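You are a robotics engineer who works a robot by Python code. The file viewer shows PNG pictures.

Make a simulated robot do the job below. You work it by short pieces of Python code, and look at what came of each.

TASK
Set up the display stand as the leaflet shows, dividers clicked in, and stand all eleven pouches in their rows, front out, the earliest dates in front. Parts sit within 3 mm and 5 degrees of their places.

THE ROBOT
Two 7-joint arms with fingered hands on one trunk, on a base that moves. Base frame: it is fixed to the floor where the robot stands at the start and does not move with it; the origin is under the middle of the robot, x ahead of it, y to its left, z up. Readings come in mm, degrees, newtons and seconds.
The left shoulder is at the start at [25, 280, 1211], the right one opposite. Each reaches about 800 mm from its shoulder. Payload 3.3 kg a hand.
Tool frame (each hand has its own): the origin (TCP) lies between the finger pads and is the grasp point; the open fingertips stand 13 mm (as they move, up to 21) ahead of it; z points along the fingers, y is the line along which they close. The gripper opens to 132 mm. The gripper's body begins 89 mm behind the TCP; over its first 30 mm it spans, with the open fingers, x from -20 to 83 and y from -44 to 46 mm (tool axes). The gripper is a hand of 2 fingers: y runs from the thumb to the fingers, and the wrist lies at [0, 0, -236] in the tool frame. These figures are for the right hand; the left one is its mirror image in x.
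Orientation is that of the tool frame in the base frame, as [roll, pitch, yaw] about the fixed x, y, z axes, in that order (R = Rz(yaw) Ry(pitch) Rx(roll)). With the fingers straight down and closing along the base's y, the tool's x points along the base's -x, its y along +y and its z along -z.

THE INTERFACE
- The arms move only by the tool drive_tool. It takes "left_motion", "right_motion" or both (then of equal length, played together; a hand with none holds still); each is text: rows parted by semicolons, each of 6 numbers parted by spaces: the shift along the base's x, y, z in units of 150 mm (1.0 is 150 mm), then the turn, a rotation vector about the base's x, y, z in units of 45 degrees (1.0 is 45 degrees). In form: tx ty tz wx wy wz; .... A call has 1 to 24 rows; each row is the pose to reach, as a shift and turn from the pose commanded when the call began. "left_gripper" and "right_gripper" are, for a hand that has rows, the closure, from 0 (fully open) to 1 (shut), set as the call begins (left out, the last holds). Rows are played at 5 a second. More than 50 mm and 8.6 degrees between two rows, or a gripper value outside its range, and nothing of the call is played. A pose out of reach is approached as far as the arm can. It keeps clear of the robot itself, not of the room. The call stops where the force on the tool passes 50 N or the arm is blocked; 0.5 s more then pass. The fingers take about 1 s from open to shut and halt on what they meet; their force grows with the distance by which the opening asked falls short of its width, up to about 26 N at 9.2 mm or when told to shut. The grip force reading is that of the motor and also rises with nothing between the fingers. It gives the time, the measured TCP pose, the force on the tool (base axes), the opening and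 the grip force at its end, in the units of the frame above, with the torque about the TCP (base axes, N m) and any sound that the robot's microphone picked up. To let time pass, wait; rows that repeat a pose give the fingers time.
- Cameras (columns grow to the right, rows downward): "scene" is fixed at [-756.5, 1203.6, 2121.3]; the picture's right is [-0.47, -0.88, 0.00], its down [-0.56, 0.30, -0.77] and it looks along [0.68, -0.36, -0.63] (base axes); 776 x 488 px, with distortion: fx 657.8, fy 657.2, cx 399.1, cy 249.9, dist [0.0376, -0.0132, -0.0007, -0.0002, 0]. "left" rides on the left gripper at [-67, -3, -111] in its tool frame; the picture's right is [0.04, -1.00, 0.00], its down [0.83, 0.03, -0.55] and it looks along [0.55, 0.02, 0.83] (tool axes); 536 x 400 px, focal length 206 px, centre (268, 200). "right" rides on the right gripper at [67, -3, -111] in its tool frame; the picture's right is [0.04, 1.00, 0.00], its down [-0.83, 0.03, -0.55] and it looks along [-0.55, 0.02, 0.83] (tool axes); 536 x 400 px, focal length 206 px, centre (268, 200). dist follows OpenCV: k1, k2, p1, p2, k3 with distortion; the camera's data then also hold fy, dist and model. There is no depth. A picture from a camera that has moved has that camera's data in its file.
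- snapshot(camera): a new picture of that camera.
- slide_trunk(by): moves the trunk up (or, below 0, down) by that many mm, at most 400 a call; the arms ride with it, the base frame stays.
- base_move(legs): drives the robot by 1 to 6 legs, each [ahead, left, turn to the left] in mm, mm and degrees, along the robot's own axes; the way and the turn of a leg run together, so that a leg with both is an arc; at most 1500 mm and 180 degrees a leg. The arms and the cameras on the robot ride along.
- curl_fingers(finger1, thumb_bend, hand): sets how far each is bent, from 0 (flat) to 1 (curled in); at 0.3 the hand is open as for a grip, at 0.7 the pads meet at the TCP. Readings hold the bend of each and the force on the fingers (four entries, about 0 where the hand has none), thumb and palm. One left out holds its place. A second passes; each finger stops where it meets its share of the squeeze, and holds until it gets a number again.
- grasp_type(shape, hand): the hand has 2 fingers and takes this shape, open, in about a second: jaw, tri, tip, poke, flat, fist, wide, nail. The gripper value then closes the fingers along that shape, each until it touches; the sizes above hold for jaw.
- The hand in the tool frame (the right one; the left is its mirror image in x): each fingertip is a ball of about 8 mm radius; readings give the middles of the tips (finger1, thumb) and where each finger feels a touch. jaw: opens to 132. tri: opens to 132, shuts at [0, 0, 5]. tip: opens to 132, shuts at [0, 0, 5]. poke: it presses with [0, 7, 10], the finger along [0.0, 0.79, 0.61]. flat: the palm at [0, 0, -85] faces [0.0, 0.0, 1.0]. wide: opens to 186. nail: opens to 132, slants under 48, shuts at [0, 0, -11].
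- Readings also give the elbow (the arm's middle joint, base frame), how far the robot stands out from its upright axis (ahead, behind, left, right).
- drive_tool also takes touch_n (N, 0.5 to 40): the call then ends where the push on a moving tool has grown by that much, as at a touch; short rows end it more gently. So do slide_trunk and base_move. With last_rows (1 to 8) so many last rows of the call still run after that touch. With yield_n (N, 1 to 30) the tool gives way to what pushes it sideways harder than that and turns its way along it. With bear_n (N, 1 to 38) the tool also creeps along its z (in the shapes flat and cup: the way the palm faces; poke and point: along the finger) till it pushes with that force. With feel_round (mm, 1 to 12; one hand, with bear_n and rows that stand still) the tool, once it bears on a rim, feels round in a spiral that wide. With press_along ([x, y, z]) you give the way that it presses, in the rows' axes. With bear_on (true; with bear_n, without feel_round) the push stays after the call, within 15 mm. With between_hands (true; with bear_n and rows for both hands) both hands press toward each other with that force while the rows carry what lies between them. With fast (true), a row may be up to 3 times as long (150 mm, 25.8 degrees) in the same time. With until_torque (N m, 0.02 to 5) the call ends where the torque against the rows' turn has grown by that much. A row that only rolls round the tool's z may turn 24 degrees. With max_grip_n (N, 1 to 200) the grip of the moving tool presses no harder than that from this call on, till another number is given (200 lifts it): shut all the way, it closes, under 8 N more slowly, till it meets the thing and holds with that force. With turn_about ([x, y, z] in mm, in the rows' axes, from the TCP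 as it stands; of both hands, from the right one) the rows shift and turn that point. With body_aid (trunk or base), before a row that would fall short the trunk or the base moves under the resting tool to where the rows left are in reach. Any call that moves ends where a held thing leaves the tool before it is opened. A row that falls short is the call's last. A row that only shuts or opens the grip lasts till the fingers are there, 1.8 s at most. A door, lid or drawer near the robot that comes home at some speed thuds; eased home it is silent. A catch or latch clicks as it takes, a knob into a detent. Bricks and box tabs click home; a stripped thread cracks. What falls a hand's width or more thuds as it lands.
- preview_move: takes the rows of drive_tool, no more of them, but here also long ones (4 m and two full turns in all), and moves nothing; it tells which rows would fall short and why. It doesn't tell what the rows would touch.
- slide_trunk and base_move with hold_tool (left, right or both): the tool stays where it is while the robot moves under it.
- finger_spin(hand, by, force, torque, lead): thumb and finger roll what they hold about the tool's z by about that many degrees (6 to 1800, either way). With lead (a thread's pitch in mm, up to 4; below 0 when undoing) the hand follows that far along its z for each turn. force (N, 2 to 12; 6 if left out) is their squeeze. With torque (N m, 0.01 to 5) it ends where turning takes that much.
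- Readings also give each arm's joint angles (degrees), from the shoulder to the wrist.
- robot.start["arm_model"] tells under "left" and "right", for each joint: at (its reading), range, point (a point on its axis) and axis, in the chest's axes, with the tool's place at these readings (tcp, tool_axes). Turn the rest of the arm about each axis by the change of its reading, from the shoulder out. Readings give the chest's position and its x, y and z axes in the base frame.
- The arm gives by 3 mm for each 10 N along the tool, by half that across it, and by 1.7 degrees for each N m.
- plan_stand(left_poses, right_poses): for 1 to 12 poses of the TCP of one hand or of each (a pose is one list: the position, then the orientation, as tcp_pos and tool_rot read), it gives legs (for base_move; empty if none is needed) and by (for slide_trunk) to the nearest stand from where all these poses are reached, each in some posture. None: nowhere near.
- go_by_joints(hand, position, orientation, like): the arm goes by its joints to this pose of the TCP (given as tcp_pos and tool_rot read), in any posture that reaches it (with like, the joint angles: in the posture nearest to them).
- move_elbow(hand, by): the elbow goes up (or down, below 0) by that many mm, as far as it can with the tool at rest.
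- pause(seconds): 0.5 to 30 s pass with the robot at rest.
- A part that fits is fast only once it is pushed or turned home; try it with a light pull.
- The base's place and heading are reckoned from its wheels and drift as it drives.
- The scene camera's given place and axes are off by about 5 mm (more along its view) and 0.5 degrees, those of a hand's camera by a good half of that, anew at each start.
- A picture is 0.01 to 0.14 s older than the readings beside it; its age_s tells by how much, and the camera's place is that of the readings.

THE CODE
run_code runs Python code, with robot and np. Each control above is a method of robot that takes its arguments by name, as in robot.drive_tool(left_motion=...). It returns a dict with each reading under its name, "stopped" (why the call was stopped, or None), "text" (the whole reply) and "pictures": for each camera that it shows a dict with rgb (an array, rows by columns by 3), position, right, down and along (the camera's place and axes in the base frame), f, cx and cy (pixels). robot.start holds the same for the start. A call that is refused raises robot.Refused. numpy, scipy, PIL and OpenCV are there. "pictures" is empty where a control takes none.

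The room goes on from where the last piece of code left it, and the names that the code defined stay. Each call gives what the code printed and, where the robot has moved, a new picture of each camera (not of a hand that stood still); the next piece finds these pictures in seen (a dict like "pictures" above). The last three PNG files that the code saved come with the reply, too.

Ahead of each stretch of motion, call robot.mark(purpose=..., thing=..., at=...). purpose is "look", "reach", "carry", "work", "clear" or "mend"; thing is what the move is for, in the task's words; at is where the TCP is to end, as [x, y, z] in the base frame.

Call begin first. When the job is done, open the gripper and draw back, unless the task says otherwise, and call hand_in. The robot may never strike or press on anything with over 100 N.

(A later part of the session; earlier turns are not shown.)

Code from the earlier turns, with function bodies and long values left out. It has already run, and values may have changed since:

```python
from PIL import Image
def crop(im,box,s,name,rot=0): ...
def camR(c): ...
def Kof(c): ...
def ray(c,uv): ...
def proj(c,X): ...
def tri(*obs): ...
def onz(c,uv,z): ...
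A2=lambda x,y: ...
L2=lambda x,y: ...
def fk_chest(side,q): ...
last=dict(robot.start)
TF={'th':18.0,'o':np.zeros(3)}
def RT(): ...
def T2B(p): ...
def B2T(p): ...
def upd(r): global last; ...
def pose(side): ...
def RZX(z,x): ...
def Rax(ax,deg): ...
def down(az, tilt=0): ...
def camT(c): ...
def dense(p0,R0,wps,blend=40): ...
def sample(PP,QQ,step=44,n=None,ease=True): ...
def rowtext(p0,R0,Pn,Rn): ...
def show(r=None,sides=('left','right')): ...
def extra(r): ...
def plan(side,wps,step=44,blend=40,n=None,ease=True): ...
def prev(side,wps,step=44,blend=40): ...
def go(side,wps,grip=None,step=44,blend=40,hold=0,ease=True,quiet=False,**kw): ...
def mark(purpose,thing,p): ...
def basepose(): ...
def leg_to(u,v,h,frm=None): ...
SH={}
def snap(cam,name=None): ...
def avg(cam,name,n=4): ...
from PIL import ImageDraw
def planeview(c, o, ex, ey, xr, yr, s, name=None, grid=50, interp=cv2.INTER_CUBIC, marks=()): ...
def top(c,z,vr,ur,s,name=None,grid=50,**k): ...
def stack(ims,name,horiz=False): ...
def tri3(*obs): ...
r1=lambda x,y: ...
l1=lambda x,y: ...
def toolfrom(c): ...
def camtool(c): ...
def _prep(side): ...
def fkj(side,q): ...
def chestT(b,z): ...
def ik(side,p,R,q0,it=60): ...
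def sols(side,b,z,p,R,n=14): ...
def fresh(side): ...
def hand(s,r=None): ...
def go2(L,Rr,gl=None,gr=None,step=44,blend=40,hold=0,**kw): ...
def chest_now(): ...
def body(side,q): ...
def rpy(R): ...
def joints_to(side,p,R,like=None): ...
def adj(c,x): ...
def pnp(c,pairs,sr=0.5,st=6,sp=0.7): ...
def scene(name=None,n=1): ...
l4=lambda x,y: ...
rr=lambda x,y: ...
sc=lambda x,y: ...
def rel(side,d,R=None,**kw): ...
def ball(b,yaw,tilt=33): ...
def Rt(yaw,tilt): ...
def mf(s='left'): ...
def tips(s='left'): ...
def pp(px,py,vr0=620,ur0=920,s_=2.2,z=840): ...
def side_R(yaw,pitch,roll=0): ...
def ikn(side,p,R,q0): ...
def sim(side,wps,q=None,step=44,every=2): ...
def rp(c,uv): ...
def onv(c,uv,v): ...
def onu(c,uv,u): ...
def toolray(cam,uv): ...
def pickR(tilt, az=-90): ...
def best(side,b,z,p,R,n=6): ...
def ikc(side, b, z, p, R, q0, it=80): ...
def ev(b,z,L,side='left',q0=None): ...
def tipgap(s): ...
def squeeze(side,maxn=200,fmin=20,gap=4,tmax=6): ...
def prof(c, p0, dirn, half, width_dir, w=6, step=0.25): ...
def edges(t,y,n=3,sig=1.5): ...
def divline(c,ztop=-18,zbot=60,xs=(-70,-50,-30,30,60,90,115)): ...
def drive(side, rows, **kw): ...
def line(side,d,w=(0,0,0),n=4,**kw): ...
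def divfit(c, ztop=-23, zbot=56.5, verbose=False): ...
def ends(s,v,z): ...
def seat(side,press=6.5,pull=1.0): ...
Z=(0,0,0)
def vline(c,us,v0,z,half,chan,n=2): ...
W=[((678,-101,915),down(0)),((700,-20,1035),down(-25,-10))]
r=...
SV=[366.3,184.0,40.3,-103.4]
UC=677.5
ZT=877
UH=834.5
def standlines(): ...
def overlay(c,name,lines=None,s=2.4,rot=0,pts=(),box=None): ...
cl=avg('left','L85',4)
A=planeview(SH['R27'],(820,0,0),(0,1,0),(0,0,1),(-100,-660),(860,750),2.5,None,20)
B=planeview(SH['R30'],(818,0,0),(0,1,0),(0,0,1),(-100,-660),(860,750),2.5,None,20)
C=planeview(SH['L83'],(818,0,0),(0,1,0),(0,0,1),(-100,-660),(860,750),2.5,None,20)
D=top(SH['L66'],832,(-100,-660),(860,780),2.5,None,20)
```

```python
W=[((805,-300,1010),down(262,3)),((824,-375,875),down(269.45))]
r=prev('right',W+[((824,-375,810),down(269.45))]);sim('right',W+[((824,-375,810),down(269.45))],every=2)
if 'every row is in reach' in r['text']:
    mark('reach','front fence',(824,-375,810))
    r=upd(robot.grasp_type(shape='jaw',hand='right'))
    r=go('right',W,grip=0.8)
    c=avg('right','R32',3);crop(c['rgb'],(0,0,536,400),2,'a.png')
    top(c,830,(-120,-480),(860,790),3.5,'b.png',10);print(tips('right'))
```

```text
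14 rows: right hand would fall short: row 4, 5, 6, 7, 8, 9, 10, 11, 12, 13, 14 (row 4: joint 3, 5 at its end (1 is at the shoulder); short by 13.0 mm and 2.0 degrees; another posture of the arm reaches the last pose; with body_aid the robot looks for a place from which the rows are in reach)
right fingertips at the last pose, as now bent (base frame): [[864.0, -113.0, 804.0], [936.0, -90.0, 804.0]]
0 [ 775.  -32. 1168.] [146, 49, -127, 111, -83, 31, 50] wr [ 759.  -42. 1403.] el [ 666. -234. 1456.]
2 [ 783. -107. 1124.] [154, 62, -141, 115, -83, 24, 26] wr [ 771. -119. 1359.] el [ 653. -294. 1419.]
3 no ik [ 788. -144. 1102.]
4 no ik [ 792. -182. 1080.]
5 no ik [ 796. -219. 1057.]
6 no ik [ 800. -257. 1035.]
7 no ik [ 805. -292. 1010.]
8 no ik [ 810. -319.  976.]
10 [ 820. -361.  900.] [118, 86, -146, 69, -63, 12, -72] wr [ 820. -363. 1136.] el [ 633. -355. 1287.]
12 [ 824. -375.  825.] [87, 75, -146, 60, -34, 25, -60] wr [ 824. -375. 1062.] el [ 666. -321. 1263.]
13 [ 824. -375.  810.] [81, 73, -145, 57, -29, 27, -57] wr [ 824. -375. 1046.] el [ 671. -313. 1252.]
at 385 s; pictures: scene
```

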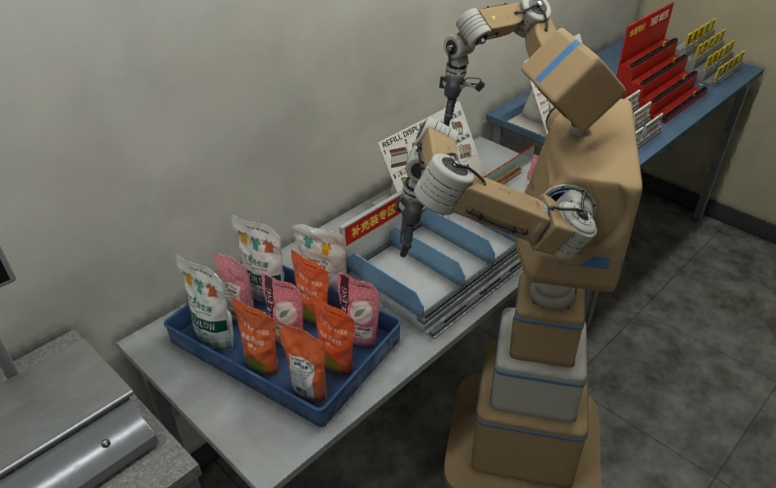

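```python
def lean(az,toward,deg):
    # fingers down with x at az, wrist leaning toward azimuth 'toward' by deg
    a=np.radians(toward);return Rax([-np.sin(a),np.cos(a),0],deg)@down(az)
W=[((780,-130,1020),lean(235,170,12)),((805,-300,925),lean(262,160,8)),((824,-375,875),down(269.45))]
r=prev('right',W+[((824,-375,810),down(269.45))]);sim('right',W+[((824,-375,810),down(269.45))],every=2)
if 'every row is in reach' in r['text']:
    mark('reach','front fence',(824,-375,810))
    r=upd(robot.grasp_type(shape='jaw',hand='right'))
    r=go('right',W,grip=0.8)
    c=avg('right','R32',3);crop(c['rgb'],(0,0,536,400),2,'a.png')
    top(c,830,(-120,-480),(860,790),3.5,'b.png',10);print(tips('right'))
```

```text
14 rows: every row is in reach
right fingertips at the last pose, as now bent (base frame): [[864.0, -113.0, 804.0], [936.0, -90.0, 804.0]]
0 [ 773.  -24. 1161.] [144, 48, -125, 113, -82, 29, 54] wr [ 752.  -31. 1396.] el [ 671. -227. 1455.]
2 [ 777.  -76. 1092.] [141, 58, -132, 124, -80, 14, 45] wr [ 743.  -74. 1325.] el [ 675. -268. 1412.]
4 [ 781. -131. 1025.] [137, 71, -139, 128, -79, -3, 28] wr [ 735. -123. 1257.] el [ 667. -309. 1361.]
6 [ 791. -203.  979.] [140, 87, -144, 119, -82, -10, -5] wr [ 750. -194. 1212.] el [ 630. -358. 1300.]
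8 [ 802. -277.  938.] [138, 99, -142, 102, -82, -14, -42] wr [ 769. -267. 1171.] el [ 597. -378. 1257.]
10 [ 817. -349.  892.] [121, 90, -146, 77, -63, 4, -67] wr [ 806. -345. 1128.] el [ 620. -365. 1279.]
12 [ 824. -375.  825.] [87, 75, -146, 59, -34, 25, -60] wr [ 824. -375. 1062.] el [ 666. -321. 1263.]
13 [ 824. -375.  810.] [81, 73, -145, 57, -29, 27, -57] wr [ 824. -375. 1046.] el [ 671. -313. 1252.]
  >> right joints allow a turn about the tool's z of: [250.0, -100.0]
t 389.1 stopped: None {}
right p [ 824.2 -378.1  873.5] z [0.002, -0.0, -1.0] x [-0.005, -1.0, 0.0] F [ 0.3 -0.1 -0.2] M [0.0, -0.02, 0.02] w 26.3 gf 0.0 
   q [93.0, 83.6, -130.0, 62.2, -55.7, 16.6, -74.6] elbow [ 642.5 -345.1 1279.8]
[array([ 803.4, -377.9,  868.6]), array([ 846.4, -378.7,  869. ])]
at 389 s; pictures: scene, right, a.png, b.png
```

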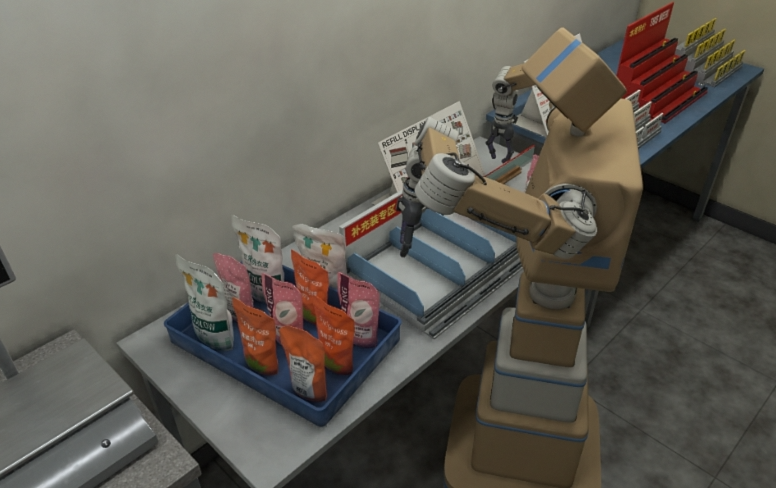

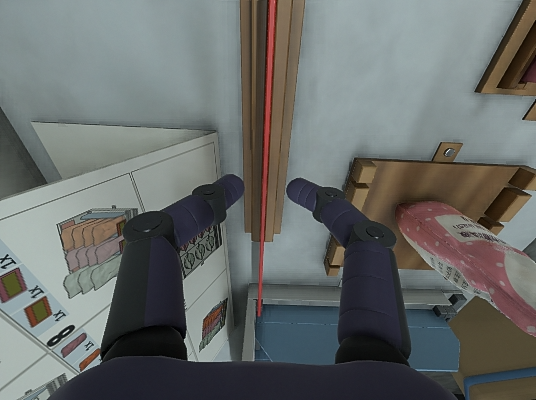

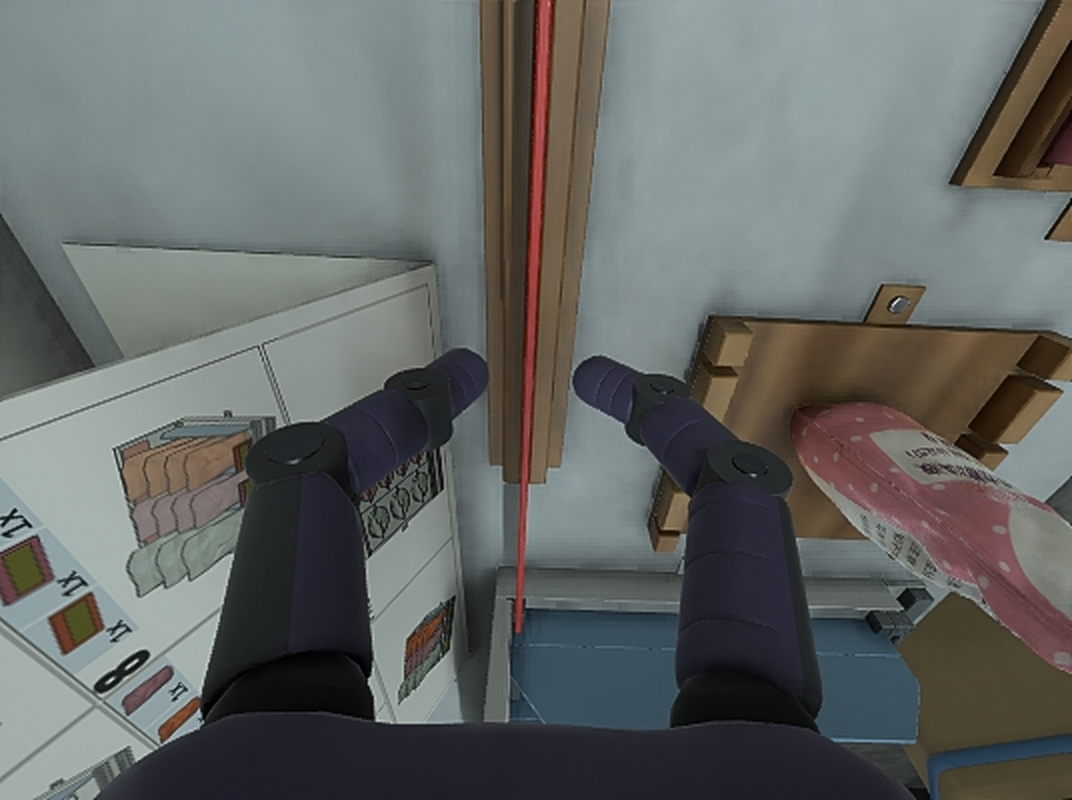

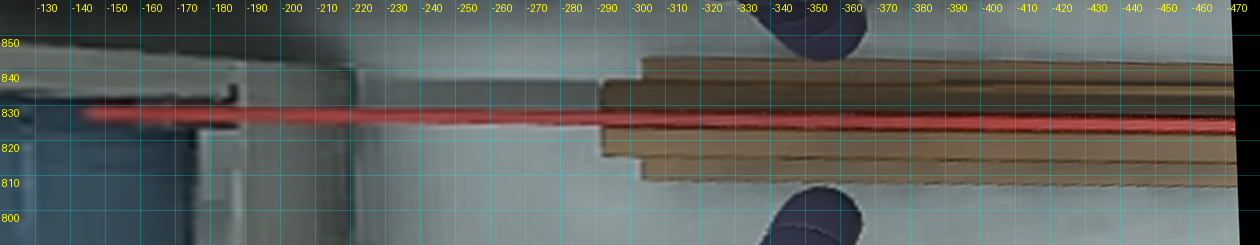

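```python
r=go('right',[((826,-377,809),down(269.3))],step=25)
squeeze('right',gap=8)
c=avg('right','R33',2);crop(c['rgb'],(0,0,536,400),2,'a.png')
W=[((826,-377,860),down(269.3)),((778,-360,945),lean(269.3,180,5)),((760,-20,945),lean(269.3,180,3)),((640,115,945),down(269.4)),((512,131,940),down(269.45)),((508,131,868),down(269.45))]
r=prev('right',W,blend=30);sim('right',W,every=3)
```

```text
>> right joints allow a turn about the tool's z of: [290.0, -110.0]
t 390.8 stopped: None {}
right p [ 825.7 -373.2  811.2] z [0.002, 0.002, -1.0] x [-0.012, -1.0, -0.002] F [-0.3 -0.  -0.2] M [0.01, -0.03, -0.01] w 26.3 gf 0.0 
   q [69.5, 74.9, -124.1, 53.8, -39.1, 23.8, -65.6] elbow [ 660.4 -319.  1242.6]
  392.5 gap -2.6 gf 26.3 [0.7, 0.72] [-0.1  0.1  0.2]
[[-0.1, 7.6, 4.9], [-0.1, -5.8, 4.3]] [array([ 818.8, -372.7,  804.3]), array([ 832.2, -372.9,  804.9])]
21 rows: every row is in reach
right fingertips at the last pose, as now bent (base frame): [[434.0, 278.0, 863.0], [448.0, 282.0, 864.0]]
0 [ 826. -375.  835.] [77, 78, -124, 58, -46, 21, -69] wr [ 826. -375. 1071.] el [ 658. -330. 1256.]
3 [ 779. -342.  941.] [102, 104, -109, 94, -78, -5, -67] wr [ 760. -342. 1177.] el [ 564. -398. 1274.]
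6 [ 770. -215.  945.] [103, 90, -113, 114, -78, -8, -35] wr [ 753. -216. 1181.] el [ 622. -366. 1286.]
9 [764. -88. 945.] [100, 66, -113, 118, -75, -7, -8] wr [ 749.  -88. 1181.] el [ 702. -275. 1303.]
12 [718.  27. 945.] [96, 43, -110, 117, -75, -5, 15] wr [ 710.   27. 1181.] el [ 738. -162. 1307.]
15 [626. 113. 944.] [94, 21, -105, 118, -76, -4, 39] wr [ 626.  113. 1181.] el [ 729.  -50. 1301.]
18 [512. 131. 915.] [87, 1, -107, 124, -78, -12, 64] wr [ 512.  131. 1151.] el [ 683.   40. 1266.]
20 [508. 131. 868.] [80, 0, -112, 117, -75, -19, 58] wr [ 508.  131. 1104.] el [ 677.   40. 1230.]
at 393 s; pictures: scene, right, a.png
```

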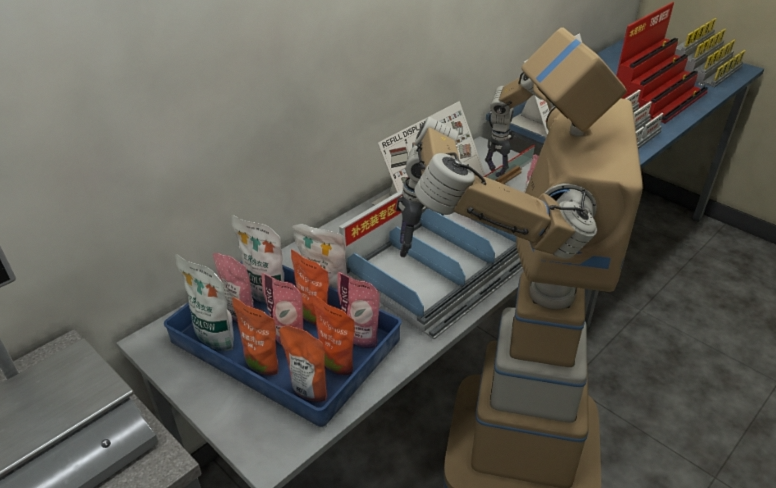

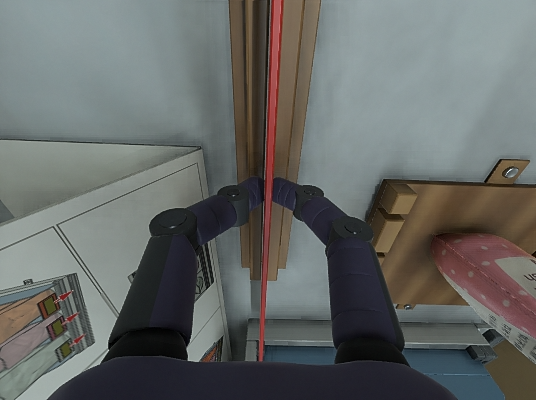

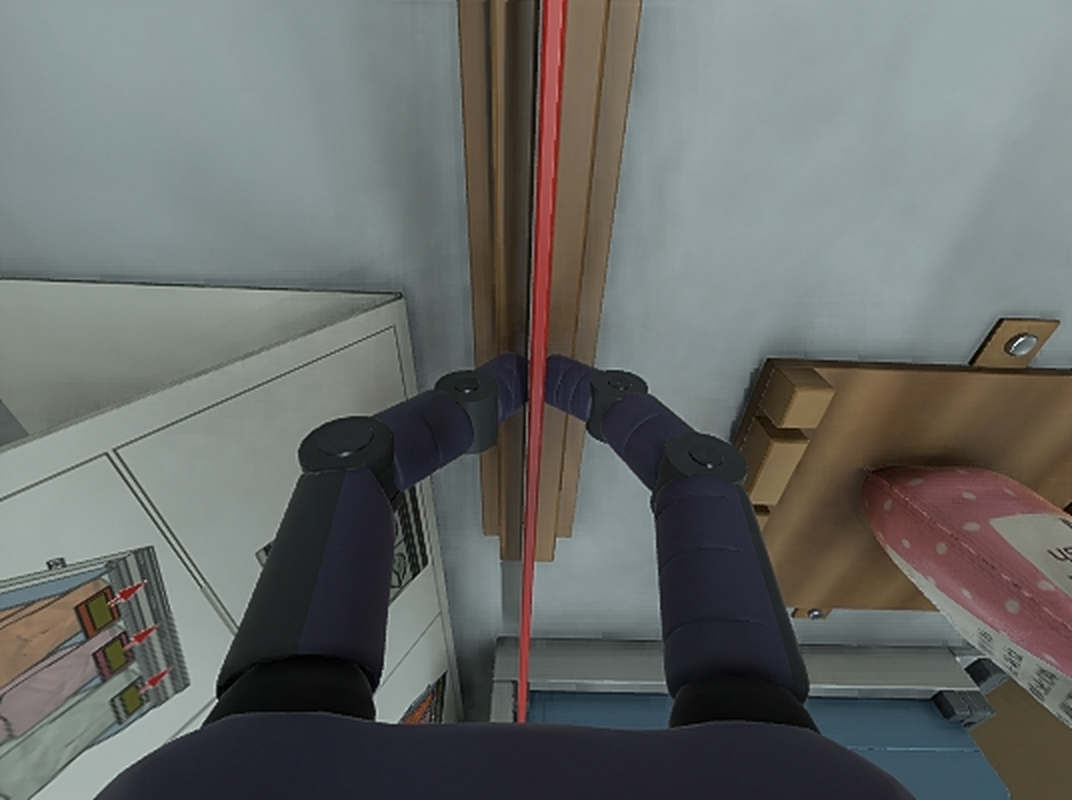

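```python
mark('carry','front fence',(509,131,860))
W[-1]=((509,132,862),down(269.45))
r=go('right',W[:1],step=25)
c=snap('right','R34');print(mf('right'))
s=scene('S32',2)
r=go('right',W[1:],blend=30)
c=avg('right','R35',5);crop(c['rgb'],(0,0,536,400),2.4,'a.png')
s=scene('S33',6);crop(s['rgb'],(400,220,560,350),7,'b.png')
cl=avg('left','L86',3);crop(cl['rgb'],(160,0,320,90),6,'c.png')
```

```text
>> right joints allow a turn about the tool's z of: [250.0, -100.0]
t 393.5 stopped: None {}
right p [ 825.3 -377.3  862.1] z [0.004, 0.002, -1.0] x [-0.012, -1.0, -0.002] F [-0.4 -0.1 -0.8] M [0.05, -0.01, 0.01] w 0.8 gf 26.4 
   q [83.1, 82.2, -122.1, 60.0, -53.8, 17.6, -73.8] elbow [ 645.9 -337.2 1268.9]
[-0.4 -0.1 -0.8]
  >> right joints allow a turn about the tool's z of: [110.0, -230.0]
t 398.6 stopped: None {}
right p [509.7 133.8 860.2] z [-0.005, 0.002, -1.0] x [-0.01, -1.0, -0.002] F [-0.5 -0.  -1.2] M [-0.03, -0.01, 0.02] w 0.9 gf 26.3 
   q [84.1, -1.7, -118.7, 117.3, -66.8, -18.4, 58.8] elbow [ 671.1   51.6 1243.7]
at 399 s; pictures: scene, right, a.png, b.png, c.png
```

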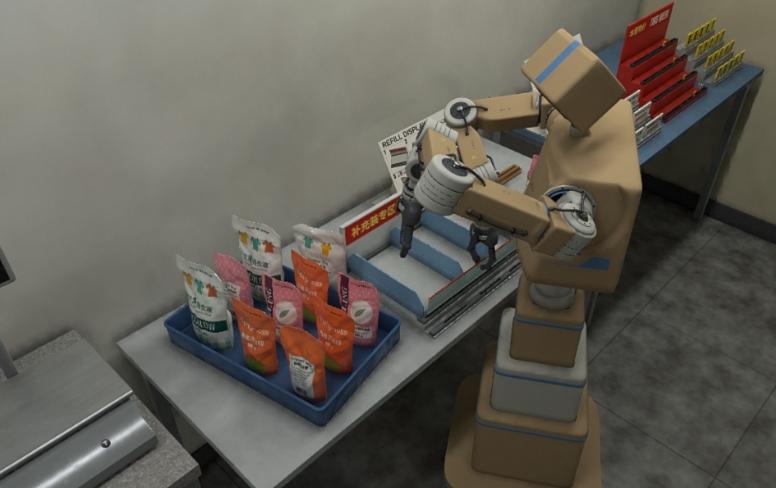

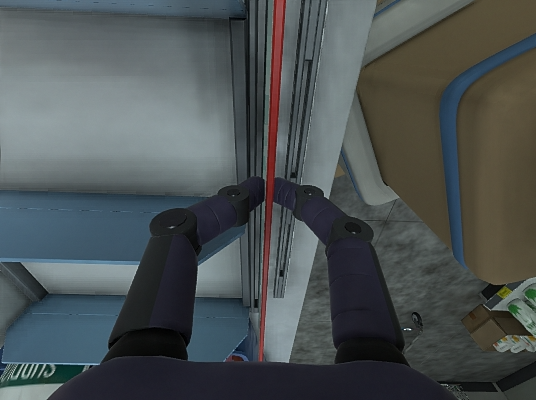

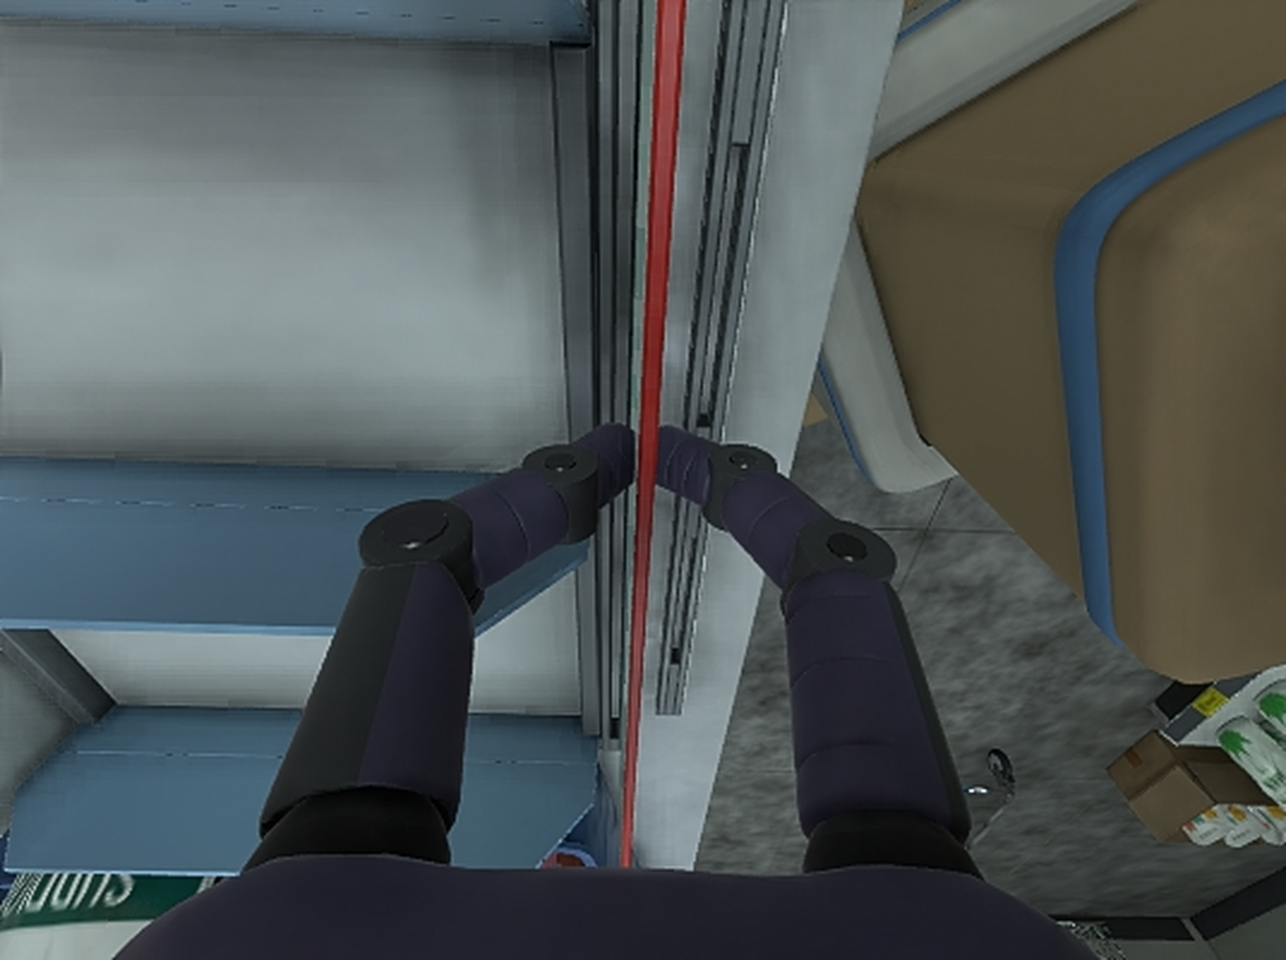

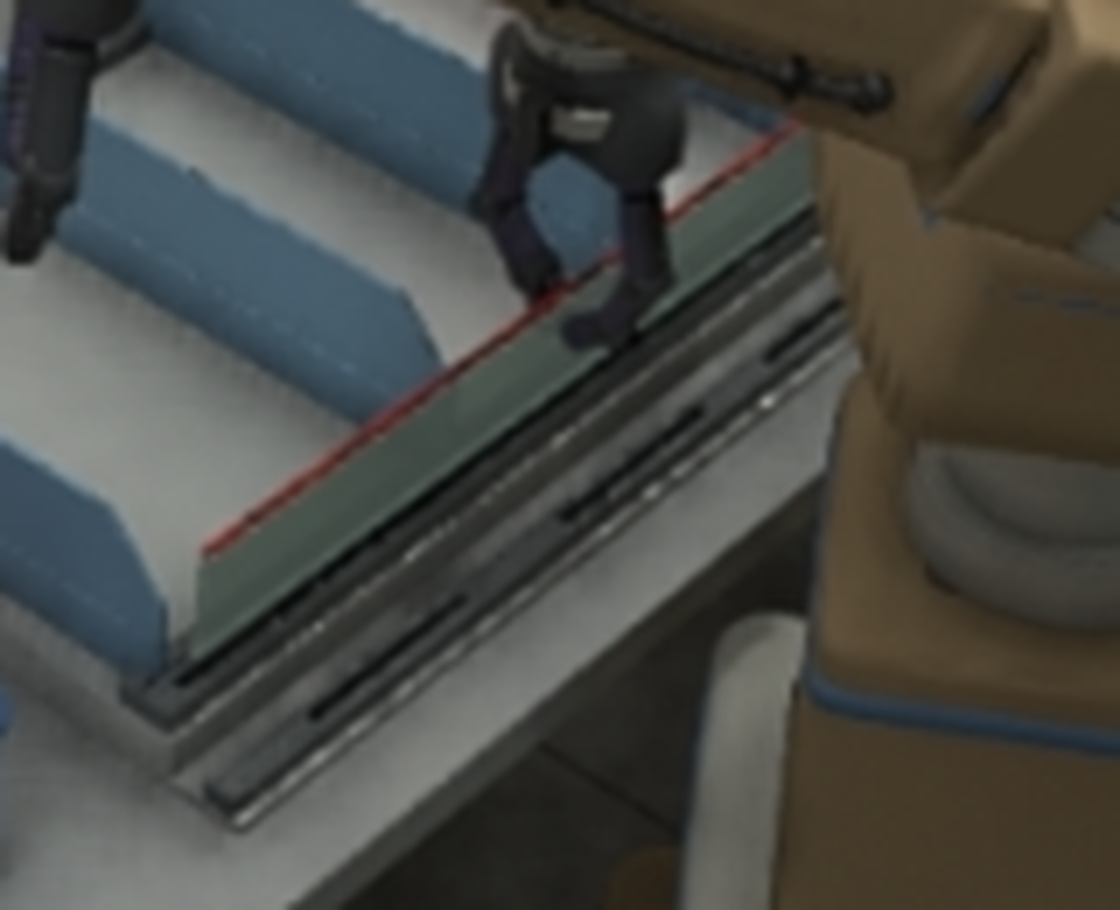

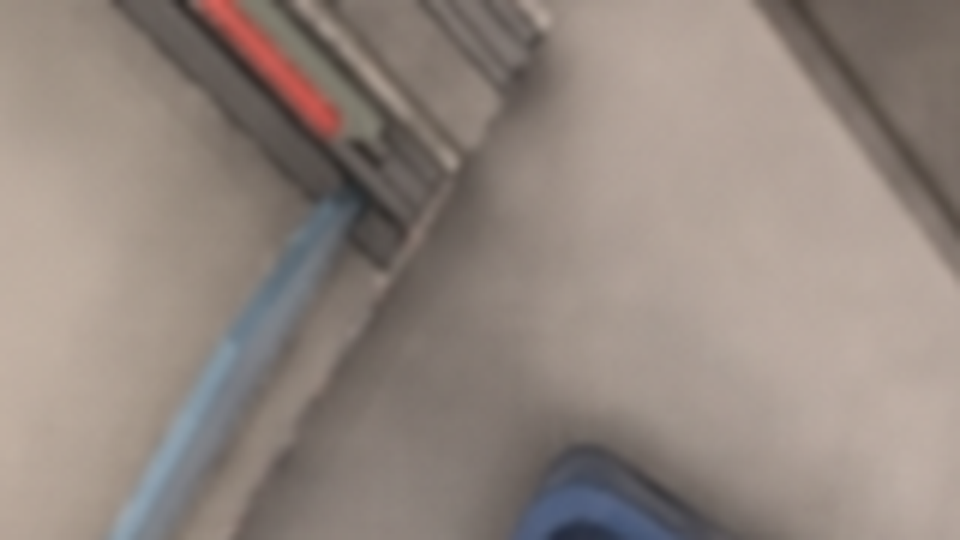

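```python
c=SH['R35'];p,R=c['tool'];o=R.T@(c['position']-p);print('cam',c['position'],o,np.round(R,4).tolist())
A=top(c,803,(400,20),(545,465),3.6,None,10)
s=SH['S33'];B=planeview(s,(511,0,0),(0,1,0),(0,0,1),(400,20),(900,770),3.6,None,10)
stack([A,B],'a.png')
def uline(c,vs,u0,z,half,chan,n=2):
    for v_ in vs:
        t,oo=prof(c,(u0,v_,z),(1,0,0),half,(0,1,0),5,0.125);y={'l':oo.sum(1),'r':oo[:,0]-oo[:,1],'g':oo[:,1]-oo[:,0]}[chan]
        print(v_,[(round(u0+a,2),b) for a,b in edges(t,y,n,2.5)])
print('rail');uline(c,(50,80,110,140,260,300,340),520,803,16,'l',7)
print('red top');uline(c,(60,90,120,200,260,320),510,879.5,8,'r',2)
print('green bottom');uline(c,(50,80,110,140),511,823,6,'g',3)
```

```text
cam [510.6  65.6 969.4] [  68.    -1.  -109.3] [[-0.0105, -0.9999, -0.0052], [-0.9999, 0.0105, 0.0018], [-0.0017, 0.0052, -1.0]]
rail
50 [(506.12, -18.4), (507.62, 24.3), (511.12, -35.6), (512.38, 35.6), (516.88, -31.2), (518.75, 19.9), (522.0, -28.2)]
80 [(508.0, 26.8), (511.62, -33.4), (512.88, 18.7), (517.38, -16.8), (518.88, 18.3), (522.5, -17.6), (525.38, 18.5)]
110 [(508.25, 22.3), (512.0, -32.5), (517.62, -13.7), (519.12, 12.2), (522.88, -17.9), (525.88, 15.7), (535.38, 20.9)]
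140 [(508.75, 25.8), (512.25, -32.1), (513.62, 19.5), (518.25, -16.3), (523.38, -19.0), (526.25, 17.2), (535.62, 16.7)]
260 [(504.62, 16.3), (510.38, 26.0), (513.88, -18.9), (515.38, 26.3), (519.88, -23.5), (521.38, 19.4), (528.12, 16.1)]
300 [(505.0, 13.2), (511.0, 23.1), (513.0, -19.3), (516.12, 15.9), (520.12, -27.2), (521.75, 21.0), (525.38, -18.0)]
340 [(510.75, 12.3), (514.75, -15.5), (516.38, 15.0), (520.38, -18.4), (522.12, 17.8), (526.0, -17.9), (527.75, 12.9)]
red top
60 [(505.25, 10.2), (509.0, -11.0)]
90 [(505.62, 9.0), (509.38, -9.2)]
120 [(505.88, 6.5), (509.62, -6.6)]
200 [(507.0, 4.0), (510.88, -5.2)]
260 [(507.62, 4.1), (511.62, -4.2)]
320 [(508.25, 4.3), (512.38, -4.4)]
green bottom
50 [(506.12, -1.1), (508.0, 8.0), (510.88, -1.0)]
80 [(506.12, -0.3), (508.25, 7.0), (511.25, -1.0)]
110 [(505.75, 0.2), (508.75, 6.3), (511.62, -1.0)]
140 [(509.0, 5.4), (512.0, -0.8), (516.38, -0.1)]
at 399 s; pictures: a.png
```

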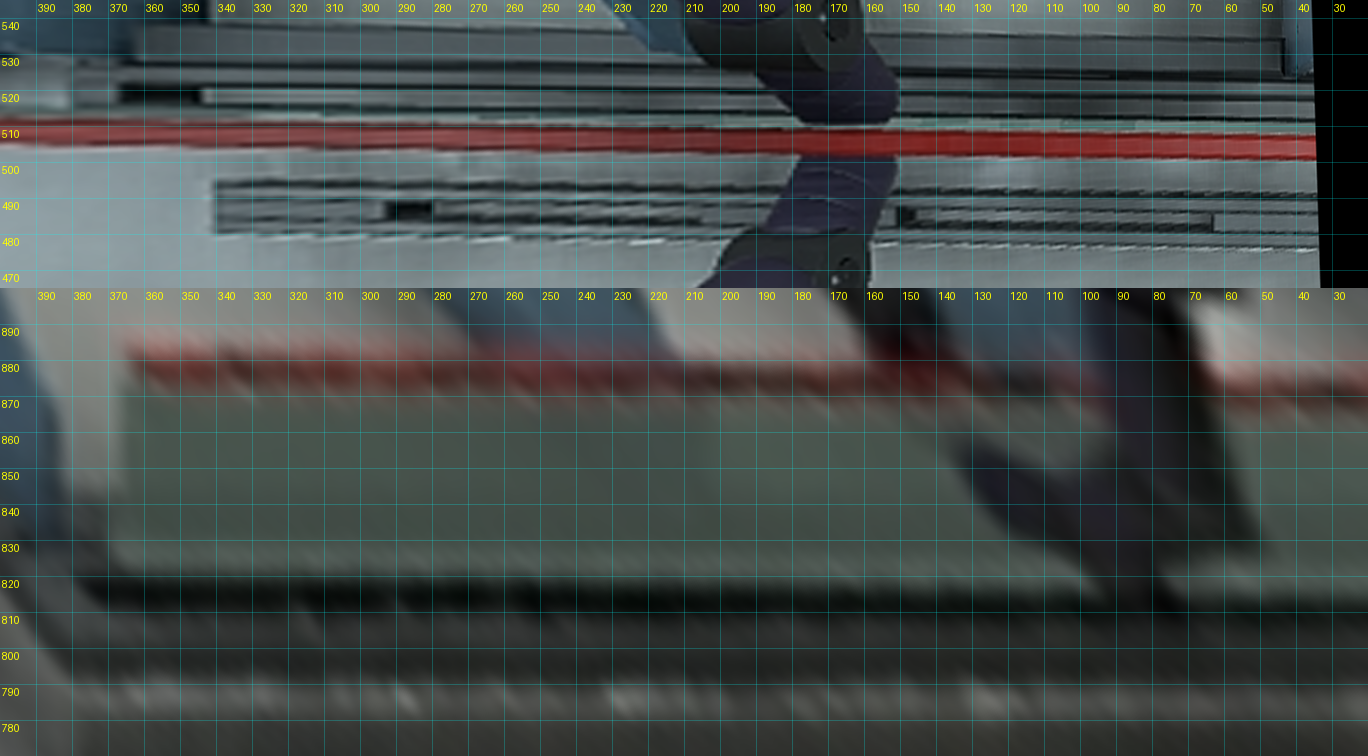

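```python
cl=SH['L86']
stack([top(cl,z_,(395,330),(535,495),12,None,5) for z_ in (879,823,804)],'a.png')
print(cl['position'])
stack([top(SH['L66'],805,(-70,-130),(535,495),12,None,5),top(SH['L65'],805,(-70,-130),(535,495),12,None,5)],'b.png')
```

```text
[ 458.5  400.  1213.2]
at 399 s; pictures: a.png, b.png
```

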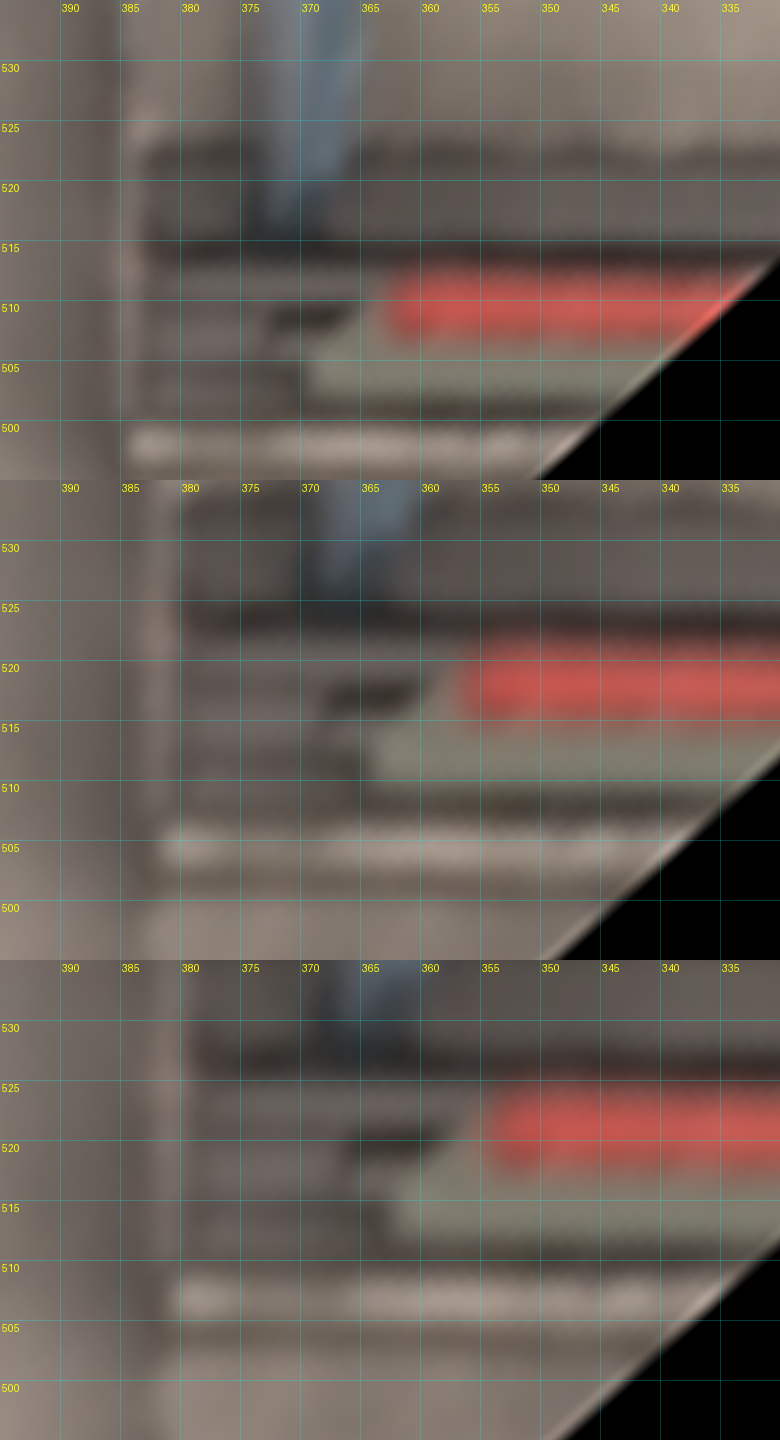

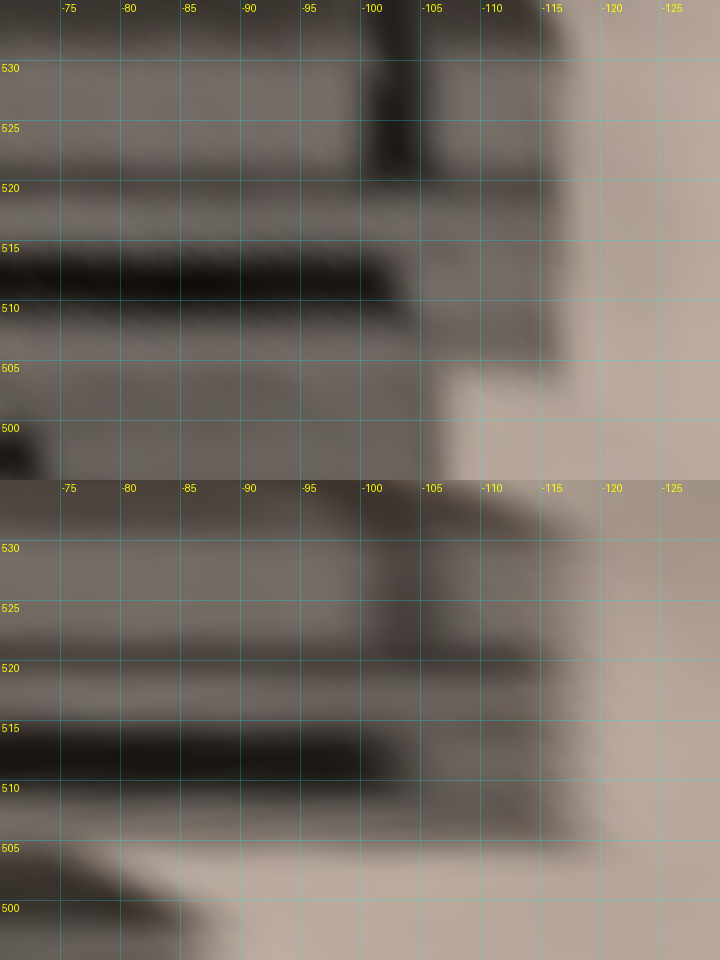

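```python
mark('work','front fence',(517,134,831))
w=(0,2,0)
rows=[((3.5,0,-4),(0,1,0)),((7.1,-0.1,-9),w),((7.1,-0.1,-12),w)]+[((7.1,-0.1,-12-1.8*(i+1)),w) for i in range(14)]
r=drive('right',rows,touch_n=5)
c=avg('right','R36',3);s=scene('S34',6);cl=avg('left','L87',3)
A=top(c,803,(400,20),(545,465),3.6,None,10);B=planeview(s,(518,0,0),(0,1,0),(0,0,1),(400,20),(900,770),3.6,None,10)
stack([A,B],'a.png');top(cl,804,(395,330),(535,495),10,'b.png',5)
```

```text
>> right joints allow a turn about the tool's z of: [120.0, -230.0]
  >> stopped in row 11 (right hand): the force on the tool changed by as much as was asked; the commanded pose now lies on the row's line, as far along as the tool got
t 401.5 stopped: stopped in row 11 (right hand): the force on the tool changed by as much as was asked; the commanded pose now lies on the row's line, as far along as the tool got {}
right p [516.5 133.5 837.7] z [-0.035, 0.0, -0.999] x [-0.01, -1.0, 0.0] F [ 0.   0.7 -0.8] M [-0.02, 0.02, 0.02] w 0.9 gf 25.6 
   q [81.1, 1.3, -120.4, 112.7, -63.1, -18.8, 50.9] elbow [ 678.5   37.5 1230.7]
at 401 s; pictures: scene, right, a.png, b.png
```

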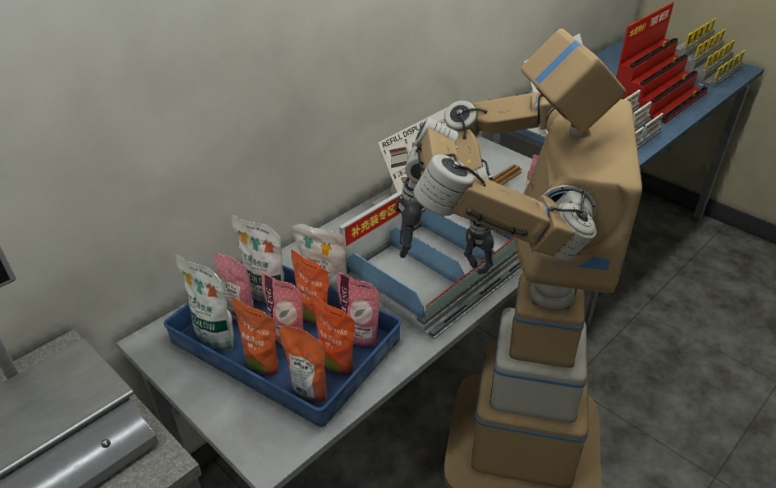

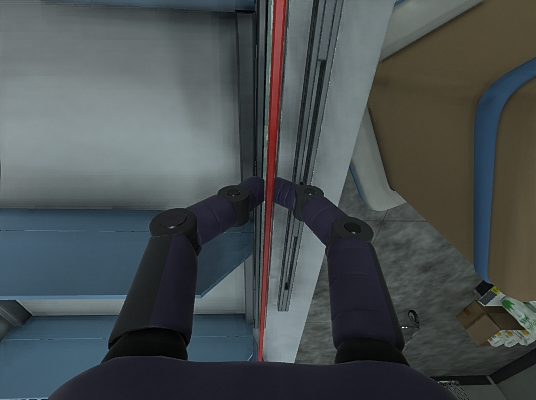

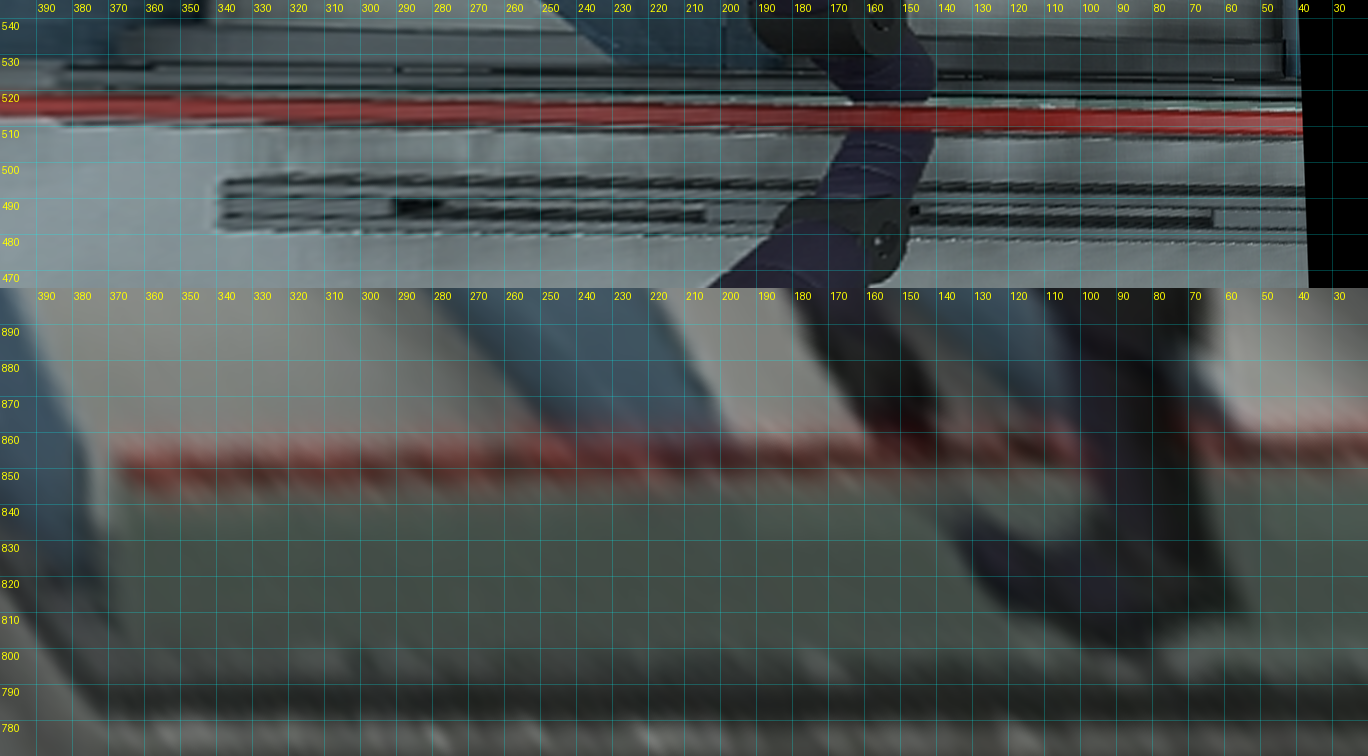

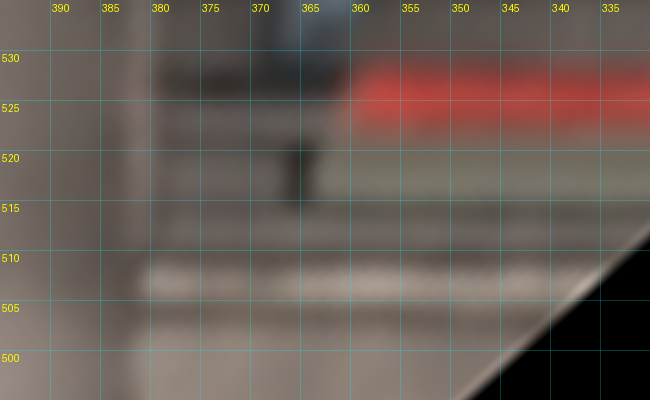

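```python
mark('mend','front fence',(517,135,831))
rows=[((0,1.3,0.8),Z),((0,2.6,0.8),Z)]+[((0,2.6-0.17*min(i+1,6),0.8-1.1*(i+1)),(0.25*min(i+1,6),0,0)) for i in range(11)]
r=drive('right',rows,touch_n=6)
s=scene('S35',6);cl=avg('left','L88',3)
B=planeview(s,(518,0,0),(0,1,0),(0,0,1),(400,20),(900,770),3.6,'a.png',10);top(cl,804,(395,330),(535,495),10,'b.png',5)
```

```text
>> right joints allow a turn about the tool's z of: [130.0, -230.0]
  >> stopped in row 13 (right hand): the force on the tool changed by as much as was asked; the commanded pose now lies on the row's line, as far along as the tool got
t 404.5 stopped: stopped in row 13 (right hand): the force on the tool changed by as much as was asked; the commanded pose now lies on the row's line, as far along as the tool got {}
right p [515.4 133.8 831.5] z [-0.042, 0.016, -0.999] x [-0.012, -1.0, -0.016] F [0.2 0.6 0.6] M [-0.02, 0.02, -0.01] w 0.9 gf 26.4 
   q [80.0, 2.1, -120.9, 112.1, -61.7, -20.5, 49.0] elbow [ 681.9   31.3 1226.6]
at 404 s; pictures: scene, right, a.png, b.png
```

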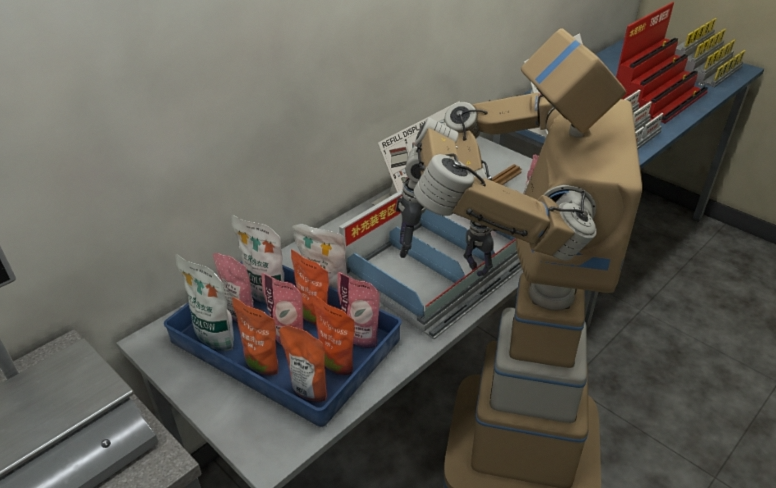

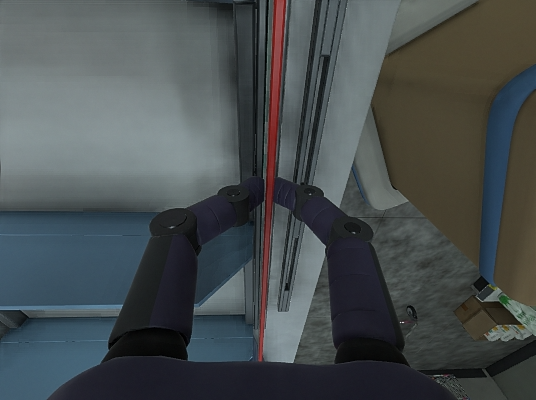

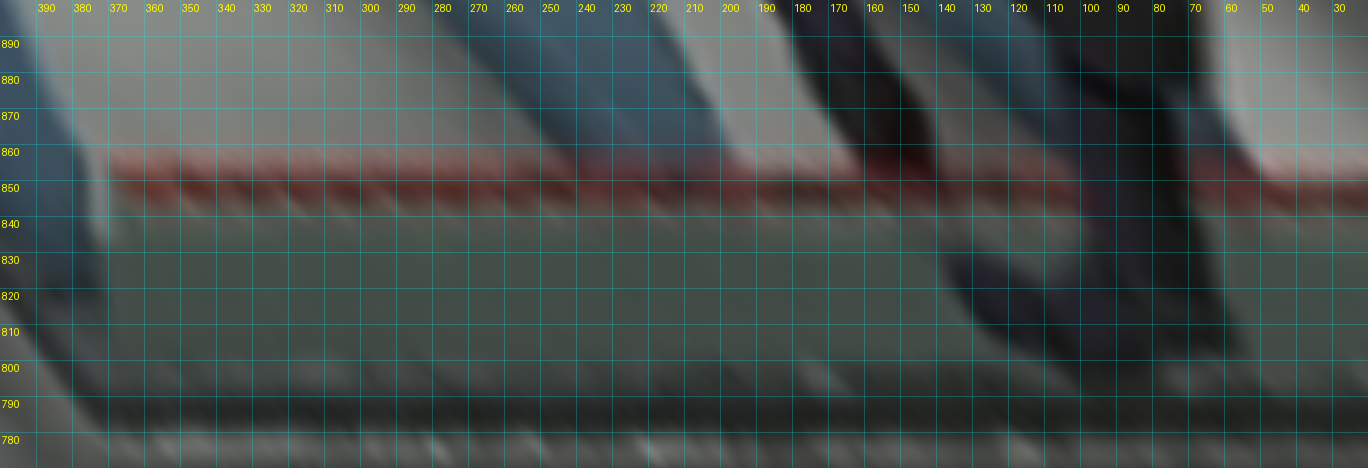

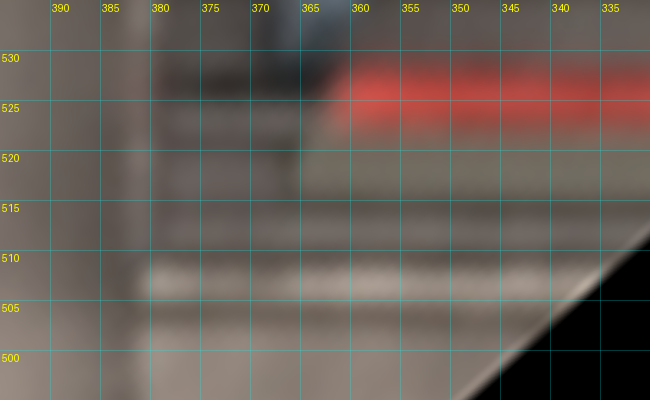

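```python
r=drive('right',[((0,0,-1.5*(i+1)),Z) for i in range(4)]+[((0,0,-6),Z)]*2);print(mf('right'))
s=scene('S36',6)
B=planeview(s,(518,0,0),(0,1,0),(0,0,1),(400,20),(900,770),3.6,'a.png',10)
```

```text
>> right joints allow a turn about the tool's z of: [130.0, -230.0]
t 405.7 stopped: None {}
right p [515.2 134.6 830.5] z [-0.042, 0.018, -0.999] x [-0.01, -1.0, -0.017] F [-0.8 -0.7 13.8] M [-0.04, 0.02, 0.02] w 1.5 gf 25.6 
   q [79.8, 2.3, -121.0, 111.8, -61.5, -20.5, 48.4] elbow [ 681.9   31.5 1223.4]
[ 0.3 -0.6 12.8]
at 406 s; pictures: scene, a.png
```

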